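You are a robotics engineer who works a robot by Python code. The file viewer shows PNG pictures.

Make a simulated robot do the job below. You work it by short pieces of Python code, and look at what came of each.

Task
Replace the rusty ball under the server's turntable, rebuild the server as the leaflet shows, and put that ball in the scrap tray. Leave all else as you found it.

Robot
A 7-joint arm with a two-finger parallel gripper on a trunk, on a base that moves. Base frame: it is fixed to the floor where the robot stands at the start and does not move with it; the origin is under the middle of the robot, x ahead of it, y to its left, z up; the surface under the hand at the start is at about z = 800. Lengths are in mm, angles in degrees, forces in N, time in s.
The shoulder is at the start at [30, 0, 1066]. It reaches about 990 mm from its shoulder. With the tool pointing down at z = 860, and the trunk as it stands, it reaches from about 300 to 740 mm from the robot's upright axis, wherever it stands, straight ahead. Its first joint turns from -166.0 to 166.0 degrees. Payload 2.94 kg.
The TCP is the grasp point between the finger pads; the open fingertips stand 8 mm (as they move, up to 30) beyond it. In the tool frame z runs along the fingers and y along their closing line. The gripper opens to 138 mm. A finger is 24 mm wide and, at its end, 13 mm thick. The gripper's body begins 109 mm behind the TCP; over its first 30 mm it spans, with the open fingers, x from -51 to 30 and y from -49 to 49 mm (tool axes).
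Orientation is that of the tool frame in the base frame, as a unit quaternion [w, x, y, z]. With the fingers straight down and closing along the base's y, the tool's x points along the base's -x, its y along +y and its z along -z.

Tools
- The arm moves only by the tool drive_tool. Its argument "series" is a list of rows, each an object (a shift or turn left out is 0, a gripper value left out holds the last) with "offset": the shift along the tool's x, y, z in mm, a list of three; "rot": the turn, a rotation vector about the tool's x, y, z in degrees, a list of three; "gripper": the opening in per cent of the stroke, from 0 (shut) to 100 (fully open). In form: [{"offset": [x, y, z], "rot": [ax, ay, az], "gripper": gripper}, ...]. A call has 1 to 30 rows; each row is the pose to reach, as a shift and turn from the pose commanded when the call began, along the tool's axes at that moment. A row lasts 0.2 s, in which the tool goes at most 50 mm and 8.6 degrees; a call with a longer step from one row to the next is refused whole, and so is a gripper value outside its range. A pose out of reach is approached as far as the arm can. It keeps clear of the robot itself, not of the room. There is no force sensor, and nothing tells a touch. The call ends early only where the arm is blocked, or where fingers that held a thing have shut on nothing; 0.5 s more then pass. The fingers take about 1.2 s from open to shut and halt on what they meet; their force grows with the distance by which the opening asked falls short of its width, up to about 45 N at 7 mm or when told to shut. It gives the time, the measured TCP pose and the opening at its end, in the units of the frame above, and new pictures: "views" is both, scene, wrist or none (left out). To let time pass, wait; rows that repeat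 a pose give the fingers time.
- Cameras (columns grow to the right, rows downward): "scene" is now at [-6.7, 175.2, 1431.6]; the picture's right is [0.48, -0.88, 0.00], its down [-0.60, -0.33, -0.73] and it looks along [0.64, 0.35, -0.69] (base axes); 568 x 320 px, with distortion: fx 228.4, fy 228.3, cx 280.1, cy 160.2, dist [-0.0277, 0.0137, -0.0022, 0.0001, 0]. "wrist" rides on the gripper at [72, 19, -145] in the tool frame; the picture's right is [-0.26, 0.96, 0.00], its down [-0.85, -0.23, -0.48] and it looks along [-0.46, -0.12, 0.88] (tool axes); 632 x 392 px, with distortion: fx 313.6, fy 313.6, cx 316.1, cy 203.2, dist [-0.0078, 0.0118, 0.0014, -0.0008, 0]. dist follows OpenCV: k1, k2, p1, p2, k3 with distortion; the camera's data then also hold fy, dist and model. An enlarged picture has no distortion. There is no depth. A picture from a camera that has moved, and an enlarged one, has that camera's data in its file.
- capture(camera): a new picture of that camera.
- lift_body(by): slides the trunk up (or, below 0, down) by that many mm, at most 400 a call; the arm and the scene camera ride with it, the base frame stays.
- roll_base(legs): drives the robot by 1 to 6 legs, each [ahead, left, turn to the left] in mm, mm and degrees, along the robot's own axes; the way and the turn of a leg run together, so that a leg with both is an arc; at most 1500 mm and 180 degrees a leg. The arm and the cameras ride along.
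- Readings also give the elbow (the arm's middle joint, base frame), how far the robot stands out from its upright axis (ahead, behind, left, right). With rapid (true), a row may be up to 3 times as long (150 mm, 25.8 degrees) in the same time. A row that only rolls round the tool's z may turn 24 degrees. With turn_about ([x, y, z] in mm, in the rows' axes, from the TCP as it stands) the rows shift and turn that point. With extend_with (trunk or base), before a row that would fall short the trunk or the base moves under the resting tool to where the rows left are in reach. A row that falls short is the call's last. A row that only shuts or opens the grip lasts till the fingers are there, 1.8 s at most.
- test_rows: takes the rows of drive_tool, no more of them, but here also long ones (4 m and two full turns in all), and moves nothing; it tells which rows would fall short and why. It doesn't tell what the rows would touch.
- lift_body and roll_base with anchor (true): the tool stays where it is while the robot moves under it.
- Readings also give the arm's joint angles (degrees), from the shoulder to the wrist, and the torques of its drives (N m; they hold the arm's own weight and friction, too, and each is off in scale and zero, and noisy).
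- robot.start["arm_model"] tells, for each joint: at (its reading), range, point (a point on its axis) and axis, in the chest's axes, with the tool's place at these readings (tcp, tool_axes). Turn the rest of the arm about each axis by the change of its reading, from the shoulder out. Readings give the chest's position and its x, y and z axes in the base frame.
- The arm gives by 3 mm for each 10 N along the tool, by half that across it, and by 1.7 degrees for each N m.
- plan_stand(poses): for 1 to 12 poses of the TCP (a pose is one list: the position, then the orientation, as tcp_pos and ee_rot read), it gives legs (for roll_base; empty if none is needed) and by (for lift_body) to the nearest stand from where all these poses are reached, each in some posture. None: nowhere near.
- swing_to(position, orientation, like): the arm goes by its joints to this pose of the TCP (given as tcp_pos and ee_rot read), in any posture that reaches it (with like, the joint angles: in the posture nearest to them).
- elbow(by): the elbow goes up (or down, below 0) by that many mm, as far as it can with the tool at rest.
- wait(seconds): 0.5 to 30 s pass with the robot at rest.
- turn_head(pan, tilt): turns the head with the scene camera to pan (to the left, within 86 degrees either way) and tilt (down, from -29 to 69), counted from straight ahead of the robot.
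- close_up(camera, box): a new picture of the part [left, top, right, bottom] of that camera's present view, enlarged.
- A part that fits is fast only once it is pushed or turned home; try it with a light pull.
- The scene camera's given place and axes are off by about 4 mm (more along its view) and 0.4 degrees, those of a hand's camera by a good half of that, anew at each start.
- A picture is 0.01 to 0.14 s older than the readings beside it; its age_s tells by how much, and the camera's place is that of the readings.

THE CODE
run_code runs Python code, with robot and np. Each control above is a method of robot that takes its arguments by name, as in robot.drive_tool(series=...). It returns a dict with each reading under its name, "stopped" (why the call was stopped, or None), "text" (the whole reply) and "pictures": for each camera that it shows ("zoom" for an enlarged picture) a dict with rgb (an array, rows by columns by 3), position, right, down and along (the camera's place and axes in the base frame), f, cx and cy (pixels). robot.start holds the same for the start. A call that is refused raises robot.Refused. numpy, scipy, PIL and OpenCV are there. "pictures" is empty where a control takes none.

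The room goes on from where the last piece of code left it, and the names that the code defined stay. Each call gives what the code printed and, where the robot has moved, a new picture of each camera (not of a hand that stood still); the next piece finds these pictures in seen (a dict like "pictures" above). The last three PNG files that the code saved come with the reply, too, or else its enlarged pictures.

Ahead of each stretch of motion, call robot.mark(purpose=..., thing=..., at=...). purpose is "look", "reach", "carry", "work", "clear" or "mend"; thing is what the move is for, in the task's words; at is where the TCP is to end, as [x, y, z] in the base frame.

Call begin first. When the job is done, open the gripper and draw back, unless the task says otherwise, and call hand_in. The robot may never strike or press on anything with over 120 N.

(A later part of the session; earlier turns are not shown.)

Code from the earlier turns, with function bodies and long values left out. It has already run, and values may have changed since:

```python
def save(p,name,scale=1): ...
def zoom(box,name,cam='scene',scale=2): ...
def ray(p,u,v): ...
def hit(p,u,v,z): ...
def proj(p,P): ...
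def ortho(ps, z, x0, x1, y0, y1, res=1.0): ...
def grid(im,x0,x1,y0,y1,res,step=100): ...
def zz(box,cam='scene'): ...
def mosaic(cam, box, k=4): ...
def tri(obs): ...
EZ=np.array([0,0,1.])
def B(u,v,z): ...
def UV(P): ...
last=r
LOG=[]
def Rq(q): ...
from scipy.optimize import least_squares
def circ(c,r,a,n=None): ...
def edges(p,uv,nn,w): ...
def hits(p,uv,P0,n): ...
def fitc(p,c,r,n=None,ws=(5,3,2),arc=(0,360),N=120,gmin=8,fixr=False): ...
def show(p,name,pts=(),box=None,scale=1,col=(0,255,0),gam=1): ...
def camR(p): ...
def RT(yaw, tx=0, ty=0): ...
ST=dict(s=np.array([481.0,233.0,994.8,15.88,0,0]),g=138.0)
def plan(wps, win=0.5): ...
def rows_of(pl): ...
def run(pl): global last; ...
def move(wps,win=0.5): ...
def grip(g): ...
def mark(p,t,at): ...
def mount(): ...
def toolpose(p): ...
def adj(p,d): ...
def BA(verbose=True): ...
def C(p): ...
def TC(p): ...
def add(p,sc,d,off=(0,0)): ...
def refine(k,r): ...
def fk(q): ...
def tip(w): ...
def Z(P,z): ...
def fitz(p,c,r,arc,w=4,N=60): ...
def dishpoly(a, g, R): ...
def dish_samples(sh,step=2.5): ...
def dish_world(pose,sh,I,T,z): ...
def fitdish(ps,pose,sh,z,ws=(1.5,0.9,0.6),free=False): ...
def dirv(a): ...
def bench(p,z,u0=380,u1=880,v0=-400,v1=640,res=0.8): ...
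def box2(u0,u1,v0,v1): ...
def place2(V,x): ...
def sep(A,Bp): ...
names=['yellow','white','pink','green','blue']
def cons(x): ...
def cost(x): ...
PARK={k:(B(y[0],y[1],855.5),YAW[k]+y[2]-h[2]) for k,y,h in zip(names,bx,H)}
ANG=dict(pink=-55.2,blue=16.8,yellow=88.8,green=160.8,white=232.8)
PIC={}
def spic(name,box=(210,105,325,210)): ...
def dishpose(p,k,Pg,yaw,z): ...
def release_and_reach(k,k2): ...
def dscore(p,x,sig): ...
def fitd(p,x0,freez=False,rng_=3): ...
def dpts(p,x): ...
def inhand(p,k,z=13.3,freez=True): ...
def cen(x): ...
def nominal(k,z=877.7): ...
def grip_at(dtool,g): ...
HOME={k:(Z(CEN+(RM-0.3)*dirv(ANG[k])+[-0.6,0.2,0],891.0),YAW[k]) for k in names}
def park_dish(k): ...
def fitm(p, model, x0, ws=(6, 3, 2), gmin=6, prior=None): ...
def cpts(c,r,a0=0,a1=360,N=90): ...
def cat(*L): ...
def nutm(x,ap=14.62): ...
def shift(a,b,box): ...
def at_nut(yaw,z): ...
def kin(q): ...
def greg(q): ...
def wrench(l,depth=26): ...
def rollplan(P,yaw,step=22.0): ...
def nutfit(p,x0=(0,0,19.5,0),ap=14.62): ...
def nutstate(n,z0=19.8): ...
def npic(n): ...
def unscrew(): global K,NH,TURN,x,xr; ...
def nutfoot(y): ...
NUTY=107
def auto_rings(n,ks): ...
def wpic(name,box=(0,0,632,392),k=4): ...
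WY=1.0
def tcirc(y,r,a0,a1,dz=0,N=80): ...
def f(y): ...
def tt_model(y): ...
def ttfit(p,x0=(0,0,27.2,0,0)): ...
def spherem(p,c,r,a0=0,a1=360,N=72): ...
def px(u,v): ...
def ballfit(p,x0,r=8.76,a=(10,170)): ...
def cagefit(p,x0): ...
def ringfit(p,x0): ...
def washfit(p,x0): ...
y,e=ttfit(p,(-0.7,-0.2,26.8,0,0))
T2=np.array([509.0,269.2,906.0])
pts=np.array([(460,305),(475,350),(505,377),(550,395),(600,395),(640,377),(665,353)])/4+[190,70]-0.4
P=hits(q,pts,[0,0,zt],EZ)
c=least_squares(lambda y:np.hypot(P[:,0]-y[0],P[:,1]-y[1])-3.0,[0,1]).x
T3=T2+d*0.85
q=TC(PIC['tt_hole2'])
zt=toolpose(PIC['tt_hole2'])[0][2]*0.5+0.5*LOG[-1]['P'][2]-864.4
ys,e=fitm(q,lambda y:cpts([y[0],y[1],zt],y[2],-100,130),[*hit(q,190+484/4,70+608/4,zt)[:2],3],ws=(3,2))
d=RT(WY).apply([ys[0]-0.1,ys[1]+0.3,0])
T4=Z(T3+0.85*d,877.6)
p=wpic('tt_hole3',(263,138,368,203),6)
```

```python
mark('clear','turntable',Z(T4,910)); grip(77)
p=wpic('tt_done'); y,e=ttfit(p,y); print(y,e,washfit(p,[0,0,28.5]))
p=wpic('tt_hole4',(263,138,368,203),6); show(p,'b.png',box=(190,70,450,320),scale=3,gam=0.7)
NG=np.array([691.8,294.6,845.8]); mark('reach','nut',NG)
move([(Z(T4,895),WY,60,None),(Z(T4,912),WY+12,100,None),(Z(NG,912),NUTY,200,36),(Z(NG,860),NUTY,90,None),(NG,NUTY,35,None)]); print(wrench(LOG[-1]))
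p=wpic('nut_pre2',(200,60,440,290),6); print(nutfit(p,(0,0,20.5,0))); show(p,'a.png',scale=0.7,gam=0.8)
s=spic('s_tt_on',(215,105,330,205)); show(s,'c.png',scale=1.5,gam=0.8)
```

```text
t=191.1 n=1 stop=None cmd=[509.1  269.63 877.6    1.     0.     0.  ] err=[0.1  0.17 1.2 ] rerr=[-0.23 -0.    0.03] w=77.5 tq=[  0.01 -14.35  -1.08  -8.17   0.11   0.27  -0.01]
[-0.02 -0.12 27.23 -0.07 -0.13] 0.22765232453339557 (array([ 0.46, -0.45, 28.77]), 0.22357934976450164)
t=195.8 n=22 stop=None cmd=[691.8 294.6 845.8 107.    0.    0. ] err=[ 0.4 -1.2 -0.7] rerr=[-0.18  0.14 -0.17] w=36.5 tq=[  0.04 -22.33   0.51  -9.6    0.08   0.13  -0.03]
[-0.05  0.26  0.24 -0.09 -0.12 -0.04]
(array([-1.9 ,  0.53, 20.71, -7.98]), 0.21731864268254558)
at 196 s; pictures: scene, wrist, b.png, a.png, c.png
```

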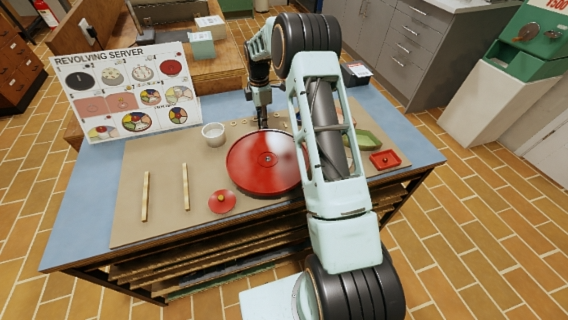

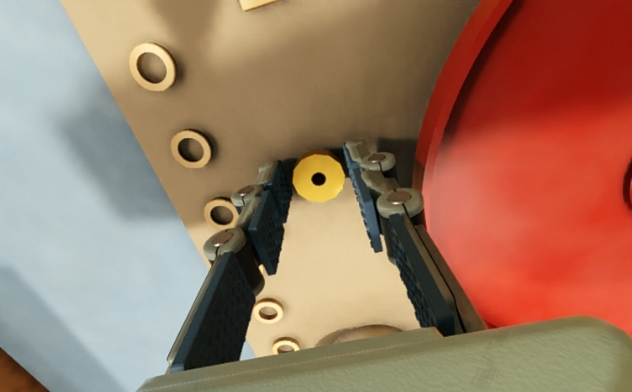

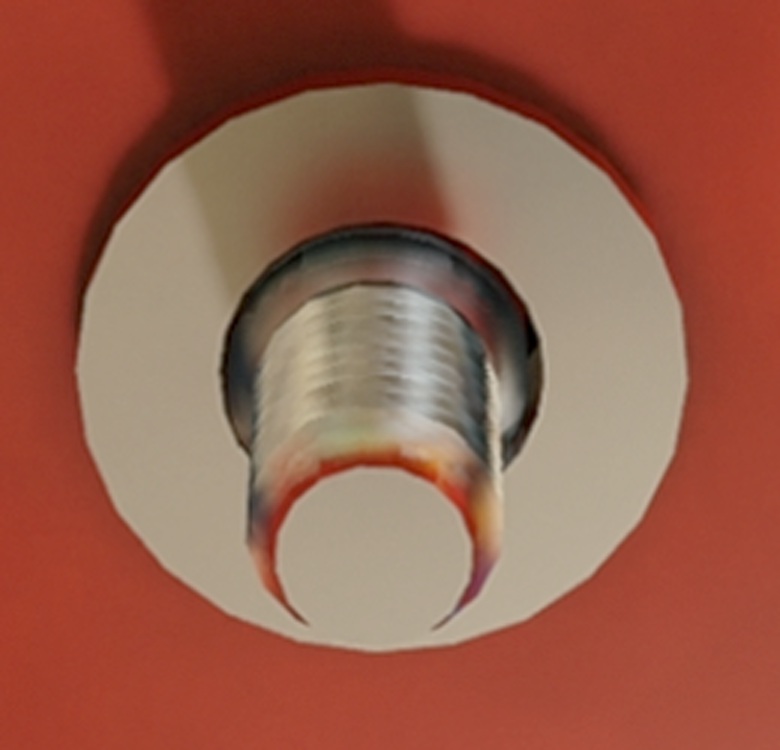

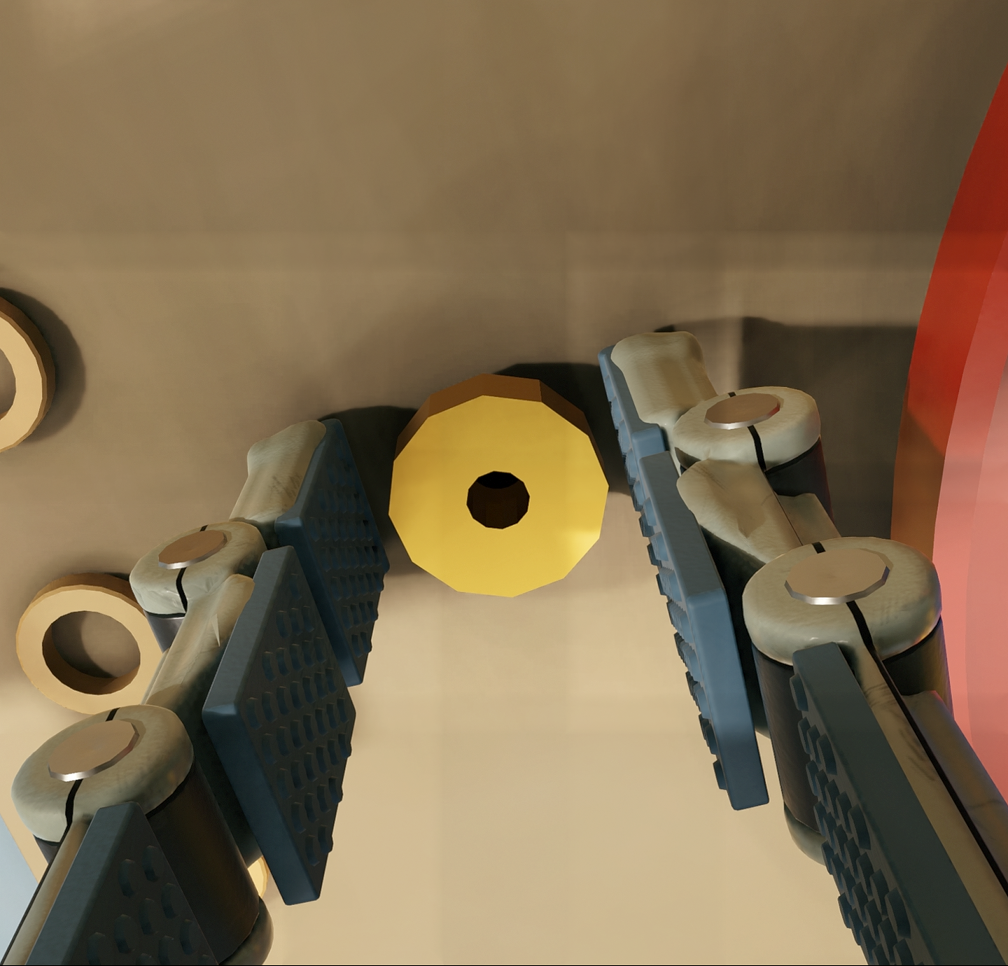

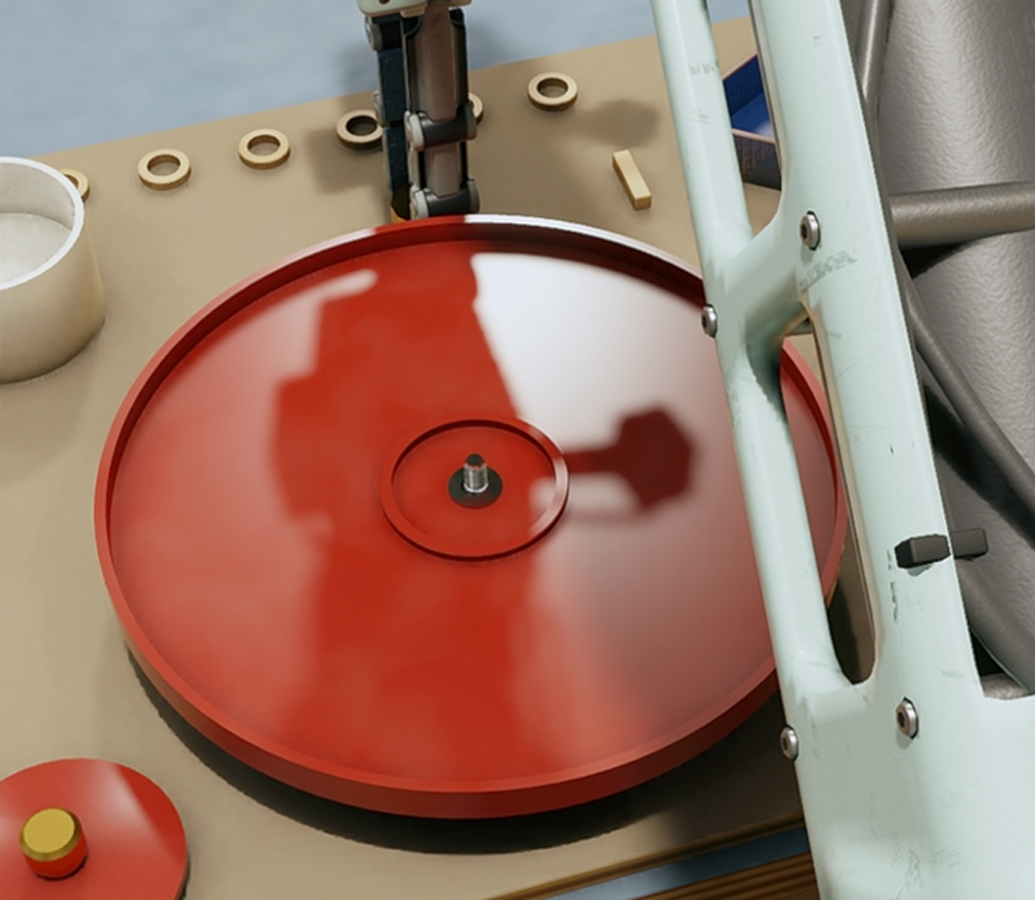

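```python
grip_at([-1.5,0.6,0],20); assert 26<last['grip_width']<31
p=wpic('nut_g2',(200,60,440,290),6); print(nutfit(p,(-0.4,0,20.7,0)))
P=ST['s'][:3].copy(); N2=np.array([509.5,269.0,902.5]); mark('carry','nut',Z(N2,891))
move([(Z(P,870),NUTY,70,None),(Z(P,915),NUTY+5,130,None),(Z(N2,918),197,200,None),(N2,197,30,None)]); print(wrench(LOG[-1]),LOG[-1]['q'])
p=wpic('nut_over',(200,60,440,290),6); xn,e=nutfit(p,(-0.4,0,20.7,0)); xr,e2=ringfit(p,[0,0,50.5]); print(xn,e,xr,e2); show(p,'a.png',scale=0.7,gam=0.7)
pf=wpic('nut_over_f'); print(ttfit(pf,np.r_[xr,0,0]))
for n,z in (('nut_t3',35.5),('nut_t5',38),('nut_t6',39.4),('nut_up',48)):
    print(n,nutfit(PIC[n],(-0.4,0,20.7,0))[0],ringfit(PIC[n],[-0.5,-0.5,z]))
q=TC(PIC['tt_hole4']); print('spindle',fitm(q,lambda y:cpts([y[0],y[1],27.23-12.34],y[2],-100,130),[0,-0.5,3],ws=(6,3,2)))
```

```text
t=197.2 n=2 stop=None cmd=[690.79 295.86 845.8  107.     0.     0.  ] err=[ 0.61 -1.76  0.1 ] rerr=[-0.18  0.14 -0.17] w=27.3 tq=[  0.3  -22.28   0.43 -10.46   0.12   0.32  -0.07]
(array([-0.74, -0.13, 20.94, 22.4 ]), 0.15457765534087803)
t=201.3 n=19 stop=None cmd=[509.5 269.  902.5 197.    0.    0. ] err=[ 0.8 -1.4  0.7] rerr=[ 0.02 -0.11 -0.09] w=27.3 tq=[ -0.06 -13.47   0.98  -8.76   0.11   0.17  -0.03]
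[ 0.46  0.34 -0.76 -0.1   0.07 -0.04] [  24.2   23.7   30.3  112.2  -15.9   48.2 -166.3]
[-0.8  -0.17 21.02 -7.35] 0.32564617248734484 [-1.21 -1.92 51.7 ] 0.2492752743372445
(array([-1.22, -1.93, 51.83,  0.1 , -0.08]), 0.23977551090283206)
nut_t3 [-0.41 -0.24 20.97 -8.12] (array([-0.48, -0.65, 35.54]), 0.2417043698231958)
nut_t5 [-0.6  -0.21 21.08 -7.99] (array([-0.73, -0.68, 38.15]), 0.2448030964759561)
nut_t6 [-1.04 -0.24 20.25 -7.88] (array([-1.24, -0.32, 39.38]), 0.24730267484724244)
nut_up [-1.01 -0.23 20.15 -7.84] (array([ 0.76, -0.75, 46.8 ]), 0.24135752957007567)
spindle (array([ 0.21, -0.76,  3.01]), 0.21878428448326703)
at 201 s; pictures: scene, wrist, a.png
```

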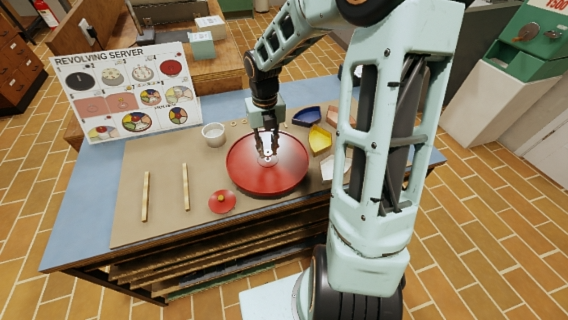

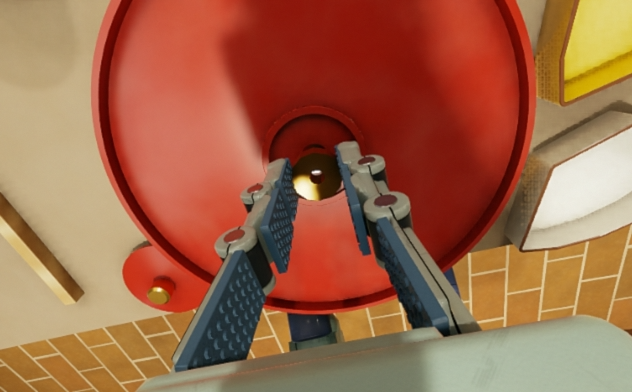

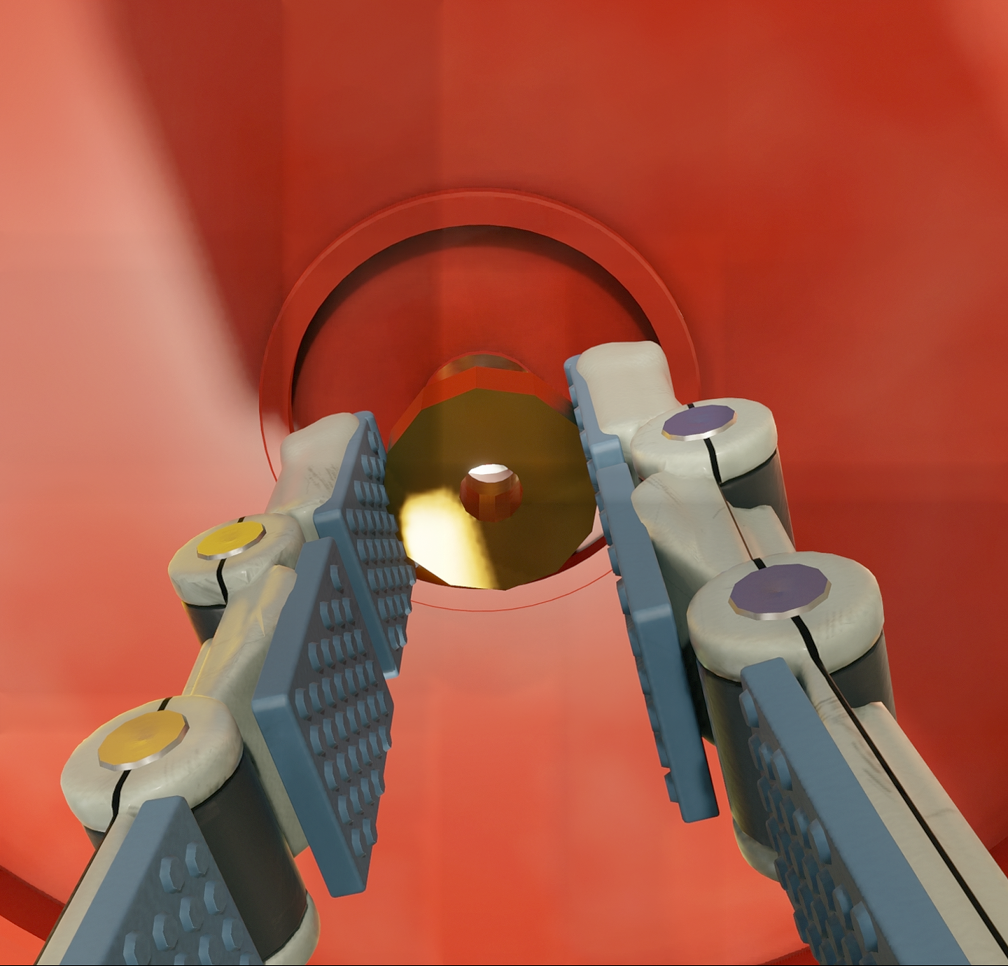

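```python
N3=N2+[-0.8,0.85,0]; mark('carry','nut',Z(N3,889))
def nutstate(n,z0=20.9):
    p=PIC[n]; q=TC(p); x,e=nutfit(p,(-0.4,-0.1,z0,0)); x[3]=(x[3]+15)%30-15
    zc=toolpose(p)[0][2]-851.8
    xr,e3=min([ringfit(p,[x[0],x[1],zc+d]) for d in (-2,0,2)],key=lambda t:t[1])
    print(n,'nut',x,round(e,2),'ring',xr,round(e3,2),'nut top over ring',round(xr[2]-x[2],2)); return x,xr
move([(Z(N3,900),None,8,None),(Z(N3,895),None,10,None)],0.4); print(wrench(LOG[-1]))
x,xr=npic('nut_on1')
```

```text
t=203.0 n=7 stop=None cmd=[508.7  269.85 895.   197.     0.     0.  ] err=[ 1.3  -0.35 -1.  ] rerr=[-0.11 -0.02 -0.2 ] w=27.3 tq=[ -0.45 -13.04   1.61  -9.18   0.41   0.01  -0.12]
[ 0.9   1.53 -0.66  0.03  0.27  0.03]
nut_on1 nut [-0.85 -0.19 21.16 -7.48] 0.26 ring [-0.63 -0.33 42.64] 0.23 nut top over ring 21.48
at 203 s; pictures: scene, wrist, a.png
```

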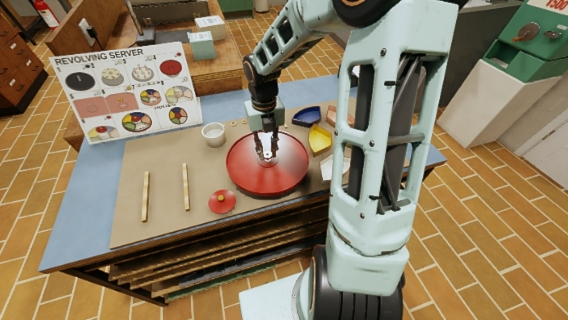

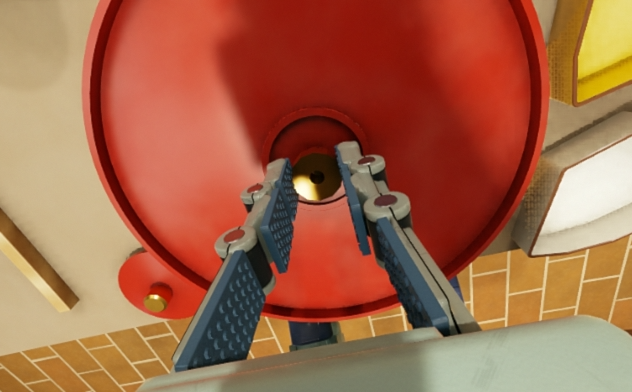

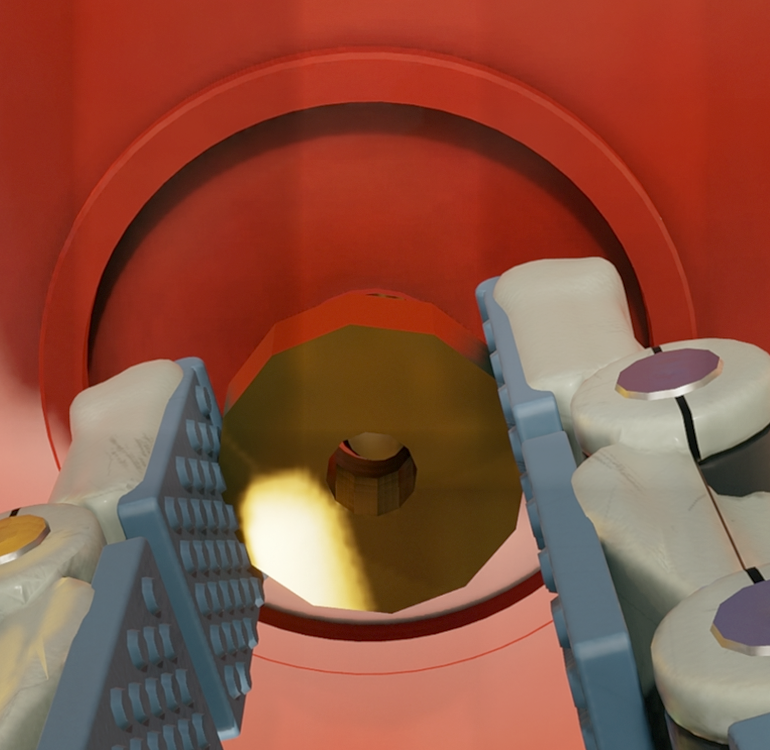

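```python
NXY=np.array([509.1,269.2,0]); mark('work','nut',Z(NXY,887.5))
move([(Z(NXY,888.8),None,10,None)],0.4); print(wrench(LOG[-1]))
x,xr=npic('nut_on2'); NH=xr[2]-x[2]
assert wrench(LOG[-1])[2]>-14
run(rollplan(Z(NXY,887.5),-163)); print(wrench(LOG[-1]),LOG[-1]['q'])
x,xr=npic('nut_s1'); print('advance',NH-(xr[2]-x[2])); NH=xr[2]-x[2]
```

```text
t=204.3 n=6 stop=None cmd=[509.1 269.2 888.8 197.    0.    0. ] err=[0.4 0.8 1.2] rerr=[ 0.02 -0.11 -0.2 ] w=27.3 tq=[ -0.57 -10.7    1.09  -7.04   0.2   -0.23  -0.03]
[ 1.22  1.81 -8.51 -0.2   0.02 -0.04]
nut_on2 nut [-0.91 -0.21 21.41 -7.66] 0.27 ring [-0.7  -0.84 38.92] 0.22 nut top over ring 17.5
t=208.3 n=18 stop=None cmd=[ 509.1  269.2  887.5 -163.     0.     0. ] err=[-0.7  0.3  1.9] rerr=[ 0.05 -0.34 -0.2 ] w=27.3 tq=[ -0.55 -11.22  -2.24  -5.88   0.34   0.61  -0.02]
[-1.48  0.32 -5.65  0.14 -0.07 -0.08] [-40.7  30.6 -49.1 113.2  30.5  49.5 154.1]
nut_s1 nut [-0.75 -0.18 21.11 -7.54] 0.24 ring [-0.66 -0.8  37.34] 0.25 nut top over ring 16.23
advance 1.2714768186196856
at 208 s; pictures: scene, wrist, a.png
```

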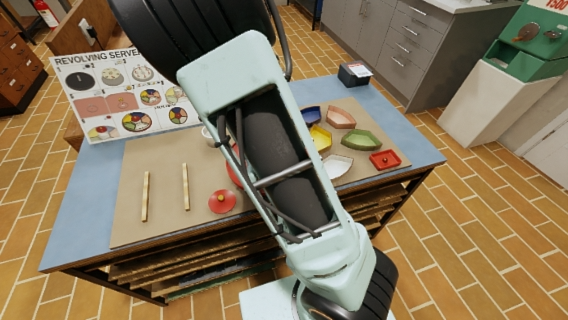

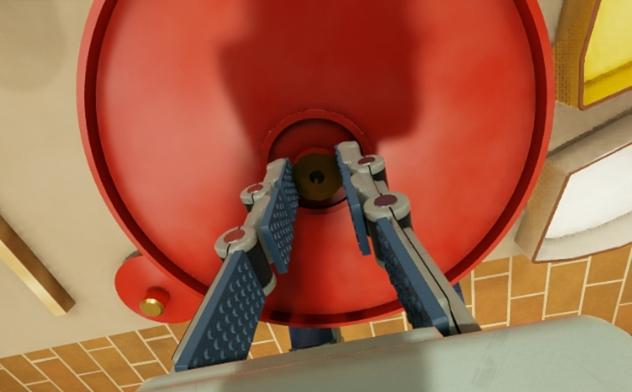

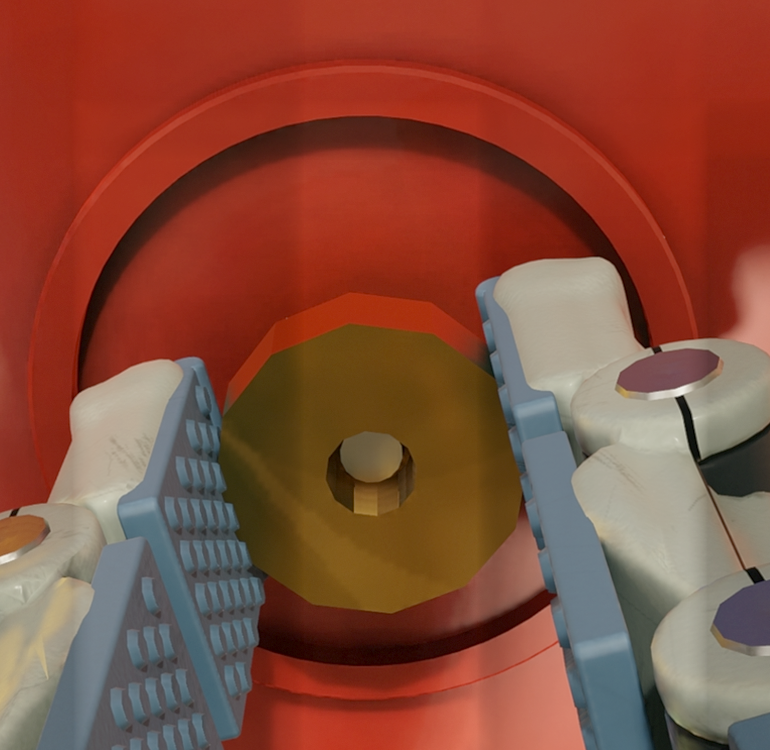

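```python
KS=1
def screw(yend=-163):
    global KS,NH,x,xr
    KS+=1; zg=886.0+(NH-13.2)-0.2
    P=Z(NXY,zg-0.4-1.25*(197-yend)/360); mark('work','nut',P)
    grip(41); run(rollplan(Z(NXY,zg),197)); grip(20); assert 26<last['grip_width']<31
    run(rollplan(P,yend)); w=wrench(LOG[-1]); print(w)
    x,xr=npic('nut_s%d'%KS); d=NH-(xr[2]-x[2]); NH=xr[2]-x[2]; print('advance',d); return d
for i in range(2):
    if not 1.0<screw()<1.5: break
```

```text
t=208.8 n=1 stop=None cmd=[ 509.1  269.2  887.5 -163.     0.     0. ] err=[-0.3  0.5  0.5] rerr=[ 0.1   0.13 -0.2 ] w=41.0 tq=[  0.18 -13.14  -2.87  -7.53   0.11   0.27  -0.13]
t=212.9 n=18 stop=None cmd=[509.1  269.2  888.83 197.     0.     0.  ] err=[ 0.8  -1.   -1.23] rerr=[0.19 0.26 0.02] w=41.0 tq=[  0.03 -14.3    1.36  -8.     0.23   0.06  -0.09]
t=214.0 n=1 stop=None cmd=[509.1  269.2  888.83 197.     0.     0.  ] err=[-0.1  -0.3  -0.13] rerr=[0.08 0.24 0.14] w=27.7 tq=[  1.02 -13.72   0.98  -8.53  -0.02   0.21  -0.12]
t=218.4 n=18 stop=None cmd=[ 509.1   269.2   887.18 -163.      0.      0.  ] err=[-1.   -0.8  -0.98] rerr=[0.19 0.26 0.02] w=27.7 tq=[ -0.29 -15.67  -3.83 -10.24   0.16   0.04  -0.08]
[ 0.57  0.76  6.62 -0.18  0.01  0.01]
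nut_s2 nut [-0.1  -0.22 19.85 -7.33] 0.15 ring [ 0.09 -0.88 34.96] 0.23 nut top over ring 15.12
advance 1.1152348139018713
t=219.6 n=1 stop=None cmd=[ 509.1   269.2   887.18 -163.      0.      0.  ] err=[ 0.7  -0.6   0.42] rerr=[0.19 0.26 0.02] w=40.9 tq=[  0.58 -12.48  -2.8   -8.07   0.16   0.09  -0.1 ]
t=223.7 n=18 stop=None cmd=[509.1  269.2  887.72 197.     0.     0.  ] err=[-0.4   0.    0.48] rerr=[ 0.24 -0.08  0.02] w=40.9 tq=[ -0.33 -13.29   1.03  -8.86   0.11   0.34  -0.06]
t=224.8 n=1 stop=None cmd=[509.1  269.2  887.72 197.     0.     0.  ] err=[-0.3  -0.3   0.28] rerr=[ 0.24 -0.08  0.14] w=27.3 tq=[  0.06 -13.48   1.26  -8.26   0.19   0.22  -0.08]
t=228.8 n=18 stop=None cmd=[ 509.1   269.2   886.07 -163.      0.      0.  ] err=[ 0.1  -0.6  -0.47] rerr=[ 0.26 -0.19  0.02] w=27.3 tq=[ -0.68 -12.32  -2.59  -5.68   0.07   1.86  -0.04]
[-5.25 -0.32  0.57  0.17  0.07 -0.06]
nut_s3 nut [-1.03 -0.18 19.82 -7.34] 0.21 ring [-0.92 -0.84 33.56] 0.23 nut top over ring 13.74
advance 1.3723368175677066
at 229 s; pictures: scene, wrist, a.png
```

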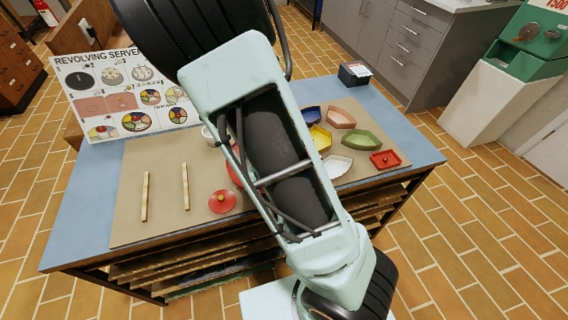

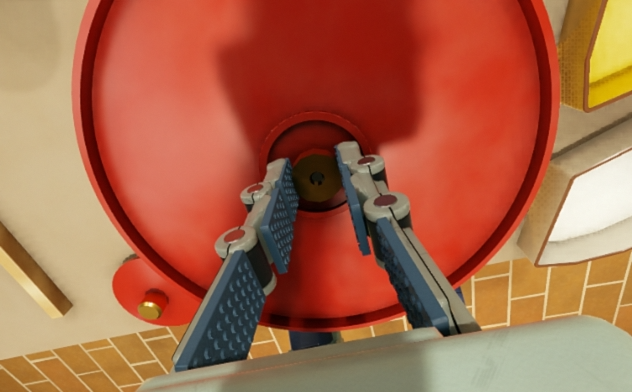

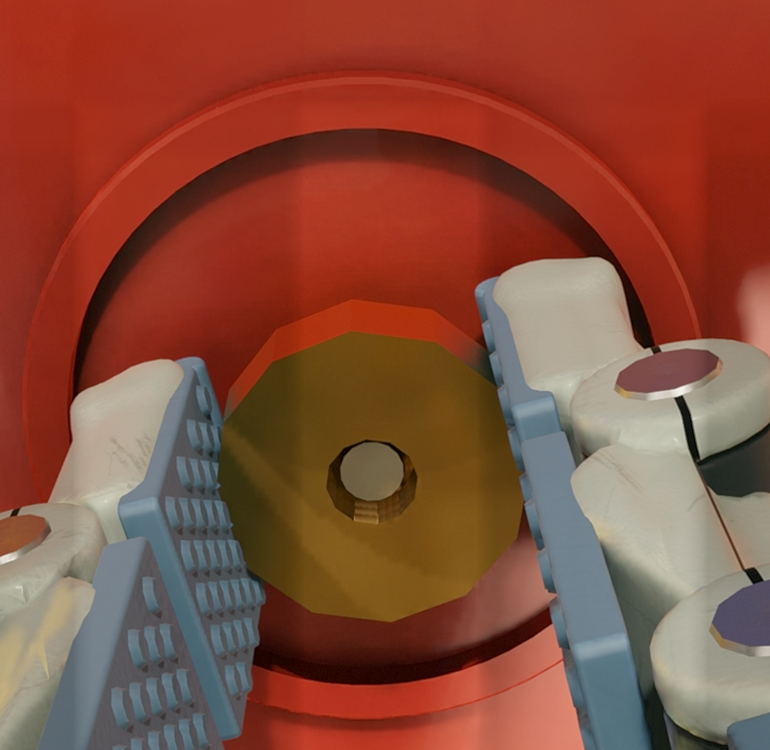

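```python
NXY=np.array([509.4,269.1,0])
screw(-135)
def spdepth(n):
    p=PIC[n]; q=TC(p); x,e=nutfit(p,(-0.4,-0.1,20.5,0))
    xs,e2=fitm(q,lambda y:cpts([x[0],y[0],y[1]],y[2],N=60),[x[1],x[2]+1.3,3.05],ws=(5,3,2),gmin=3); return round(xs[1]-x[2],2),round(xs[2],2),round(e2,2)
print(spdepth('nut_pre'),spdepth('nut_grip'),spdepth('nut_pull'),spdepth('nut_s4'))
```

```text
t=229.3 n=1 stop=None cmd=[ 509.1   269.2   886.07 -163.      0.      0.  ] err=[-2.5  -0.4  -0.17] rerr=[ 0.21  0.15 -0.32] w=40.7 tq=[  0.58 -13.28  -2.62  -7.91   0.11   0.24  -0.13]
t=233.3 n=18 stop=None cmd=[509.4  269.1  886.34 197.     0.     0.  ] err=[ 0.1   0.3  -1.04] rerr=[-0.24  0.08  0.14] w=40.7 tq=[  0.07 -13.68   0.9   -8.08   0.24   0.1   -0.01]
t=234.5 n=1 stop=None cmd=[509.4  269.1  886.34 197.     0.     0.  ] err=[-0.1   0.3  -1.14] rerr=[0.21 0.15 0.02] w=27.4 tq=[  0.18 -13.97   1.29  -8.26   0.12   0.13  -0.08]
t=238.3 n=17 stop=None cmd=[ 509.4   269.1   884.79 -135.      0.      0.  ] err=[-0.5   0.2   1.01] rerr=[ 0.21  0.09 -0.23] w=27.4 tq=[  0.34 -13.09  -3.34  -9.92   0.24  -1.16  -0.06]
[ 4.66  0.22 -2.15 -0.08  0.03 -0.02]
nut_s4 nut [-0.34 -0.17 20.11 -7.  ] 0.13 ring [ 0.05 -0.73 32.94] 0.23 nut top over ring 12.83
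advance 0.9152660895995162
(np.float64(1.21), np.float64(3.04), 0.24) (np.float64(1.14), np.float64(3.04), 0.22) (np.float64(1.15), np.float64(3.05), 0.22) (np.float64(1.3), np.float64(3.04), 0.03)
at 238 s; pictures: scene, wrist, a.png
```

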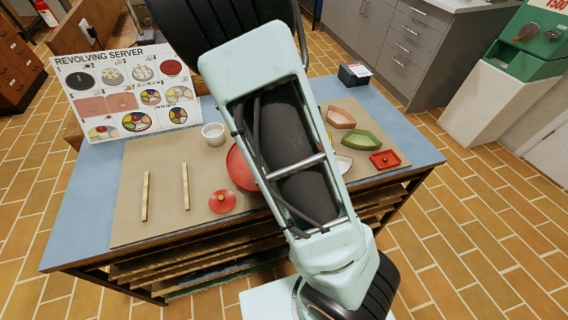

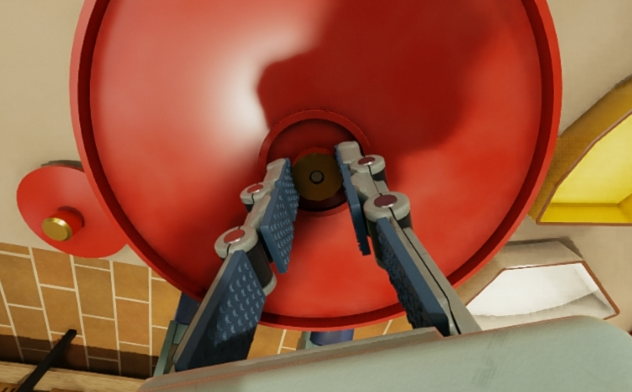

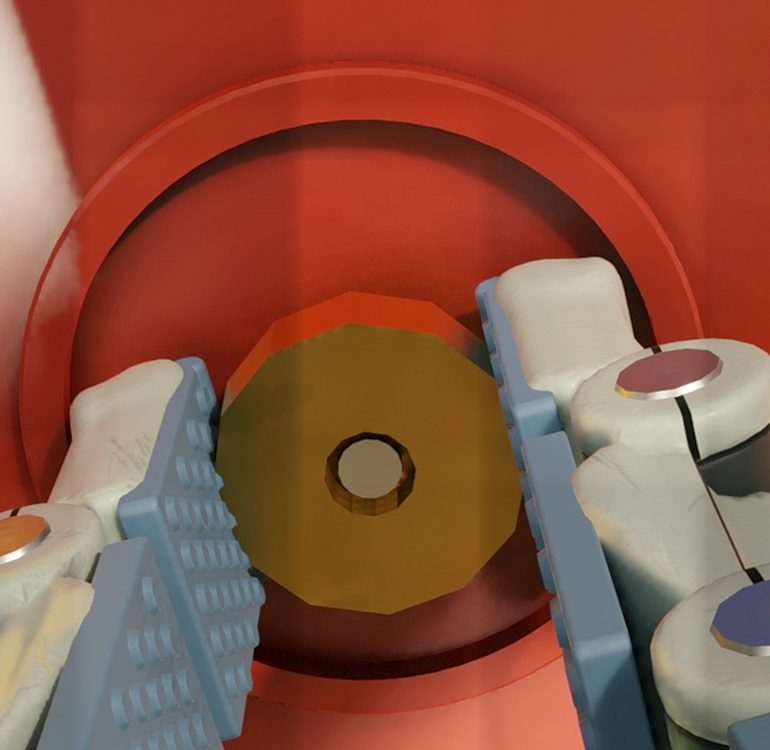

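```python
P=np.array([509.0,269.1,885.0]); mark('work','nut',P)
print(robot.test_rows(series=rows_of(plan([(P,-185,10,None)],0.3)))['text'])
for yw in (-163,-172,-181):
    move([(P,yw,10,None)],0.4); w=wrench(LOG[-1]); print(w,LOG[-1]['q'])
    n='nut_f%d'%-yw; x,xr=npic(n); print(spdepth(n))
    if abs(w[5])>0.25: break
```

```text
every row is in reach
t=239.7 n=6 stop=None cmd=[ 509.   269.1  885.  -163.     0.     0. ] err=[-0.1  0.1  0.7] rerr=[0.23 0.03 0.49] w=27.4 tq=[  0.06 -12.78  -3.26  -7.7    0.4   -0.04   0.32]
[ 0.51  0.36 -1.9  -0.12 -0.07 -0.4 ] [-40.1  31.  -48.6 113.3  31.   49.3 152.9]
nut_f163 nut [-0.39 -0.19 20.24 -7.33] 0.23 ring [-0.25 -0.85 32.79] 0.22 nut top over ring 12.56
(np.float64(1.23), np.float64(3.04), 0.24)
at 240 s; pictures: scene, wrist, a.png
```

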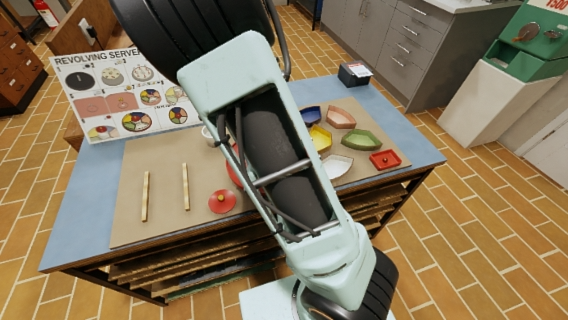

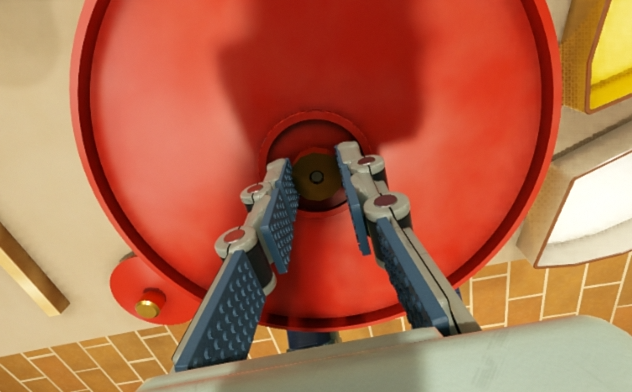

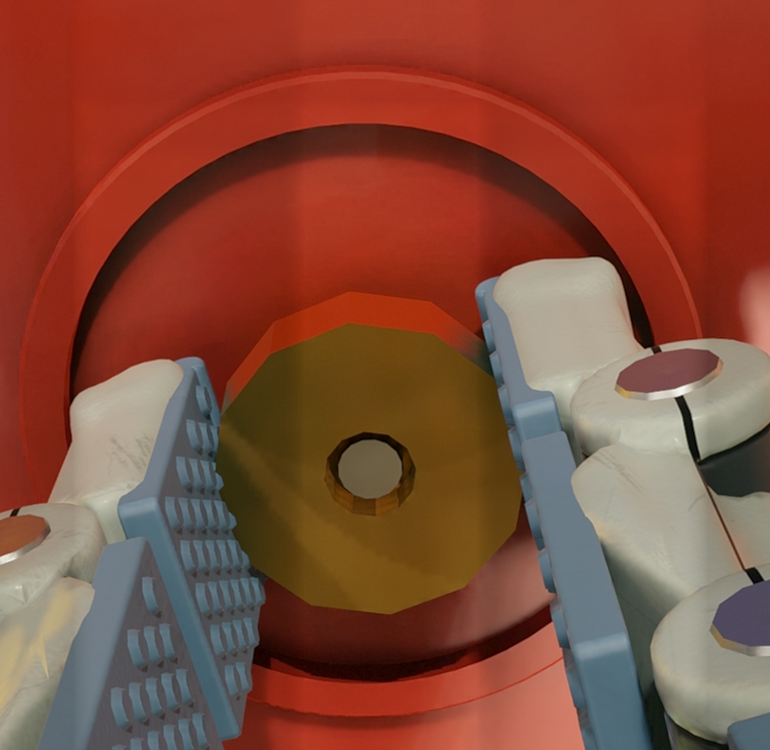

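```python
mark('work','nut',P)
move([(P,-168,10,None)],0.4); w=wrench(LOG[-1]); print(w)
x,xr=npic('nut_f168'); print(spdepth('nut_f168'))
```

```text
t=240.5 n=3 stop=None cmd=[ 509.   269.1  885.  -168.     0.     0. ] err=[-0.1  0.1  0.6] rerr=[ 0.13 -0.1   1.44] w=27.9 tq=[  1.98 -12.89  -3.99  -6.89   0.27  -0.03   0.85]
[ 0.34 -1.67 -2.43 -0.08 -0.   -0.92]
nut_f168 nut [-0.43 -0.23 20.22 -9.32] 0.16 ring [-0.31 -0.92 32.73] 0.21 nut top over ring 12.52
(np.float64(1.23), np.float64(3.04), 0.19)
at 240 s; pictures: scene, wrist, a.png
```

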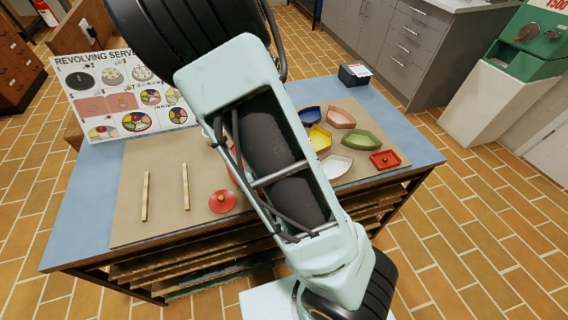

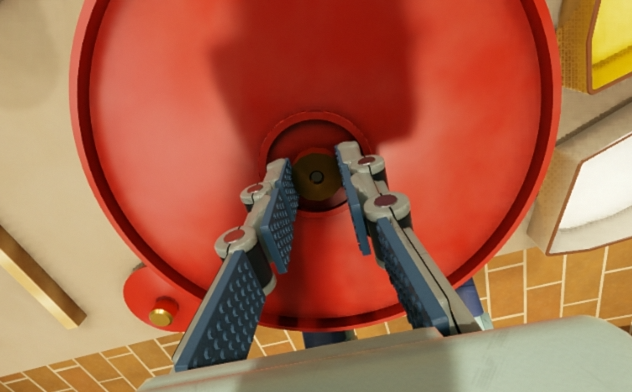

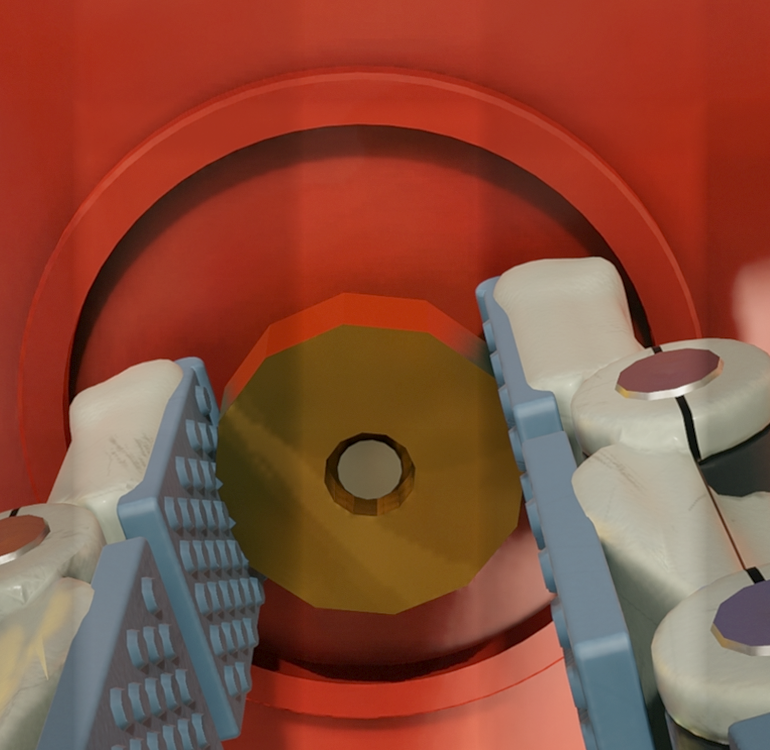

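```python
mark('work','nut',P+[0,0,3])
move([(P+[0,0,3.2],-165.5,10,None)],0.3); w=wrench(LOG[-1]); print(w)
x,xr=npic('nut_test'); assert xr[2]-x[2]<13.1
for n,p in PIC.items():
    for k in [k for k in p if k.startswith('sm')]: del p[k]
def inhand(p,k,z=14.3,freez=True):
    sg=1 if abs(((ANG[k]-HOME[k][1])+180)%360-180-90)<20 else -1
    return fitd(TC(p),[0,0,90*sg,z],freez)
PICK={}
for k in names:
    x=inhand(PIC[k+'_rel'],k,15.5); Pt,Rt=toolpose(PIC[k+'_rel']); X=Pt+Rt.apply([x[0],x[1],x[3]]); print(k,x,X,PARK[k][0])
    PICK[k]=(Z(X,853.6),PARK[k][1])
mark('clear','nut',Z(P,920)); grip(41)
Q,y=PICK['blue']; mark('reach','blue dish',Q)
move([(Z(P,908),None,80,None),(Z(P*.8+Q*.2,925),-140,150,100),(Z(Q,915),y,220,None),(Z(Q,875),y,100,None),(Q,y,50,None)]); print(wrench(LOG[-1]),LOG[-1]['q'])
p=wpic('blue_pre2',k=3); print(inhand(p,'blue')); show(p,'a.png',scale=0.6)
s=spic('s_nut_on',(215,105,330,205)); show(s,'b.png',scale=1.5,gam=0.8)
```

```text
t=241.3 n=4 stop=None cmd=[ 509.   269.1  888.2 -165.5    0.     0. ] err=[-0.1  0.1 -2.6] rerr=[ 0.11  0.01 -0.36] w=27.9 tq=[  0.73 -16.12  -3.55 -10.44  -0.09   0.5   -0.24]
[ 0.07 -0.17  8.13 -0.    0.3   0.17]
nut_test nut [-0.46 -0.22 20.26 -9.11] 0.16 ring [-0.32 -0.92 32.78] 0.23 nut top over ring 12.52
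yellow [ 0.2   0.11 89.72 14.98] [616.09  82.28 838.84] [614.37  80.64 854.6 ]
white [  0.92   0.15 -89.87  15.26] [489.21  52.01 838.95] [488.69  49.86 854.6 ]
pink [  0.27   0.26 -89.82  15.43] [739.97  -9.39 839.64] [738.58 -10.13 855.3 ]
green [-0.07 -0.27 89.97 15.95] [617.12 -71.33 840.54] [616.87 -72.2  855.5 ]
blue [ 0.55 -0.42 90.35 16.62] [751.23 110.67 838.48] [752.02 108.38 854.6 ]
t=242.1 n=1 stop=None cmd=[ 509.   269.1  888.2 -165.5    0.     0. ] err=[ 0.9  0.5 -0.3] rerr=[ 0.11  0.01 -0.25] w=40.7 tq=[  0.08 -12.13  -2.65  -7.6    0.16   0.24  -0.09]
t=246.9 n=22 stop=None cmd=[751.23 110.67 853.6  -56.28   0.     0.  ] err=[ 1.17  0.33 -1.3 ] rerr=[ 0.2  -0.11  0.07] w=99.4 tq=[  0.06 -23.17  -1.89  -9.82   0.2    0.12  -0.1 ]
[ 0.12  0.06 -0.28  0.02 -0.04  0.02] [  9.5  60.  -20.6  53.6  19.2  69.   44.8]
[-0.69 -2.48 90.62 13.54]
at 247 s; pictures: scene, wrist, a.png, b.png
```

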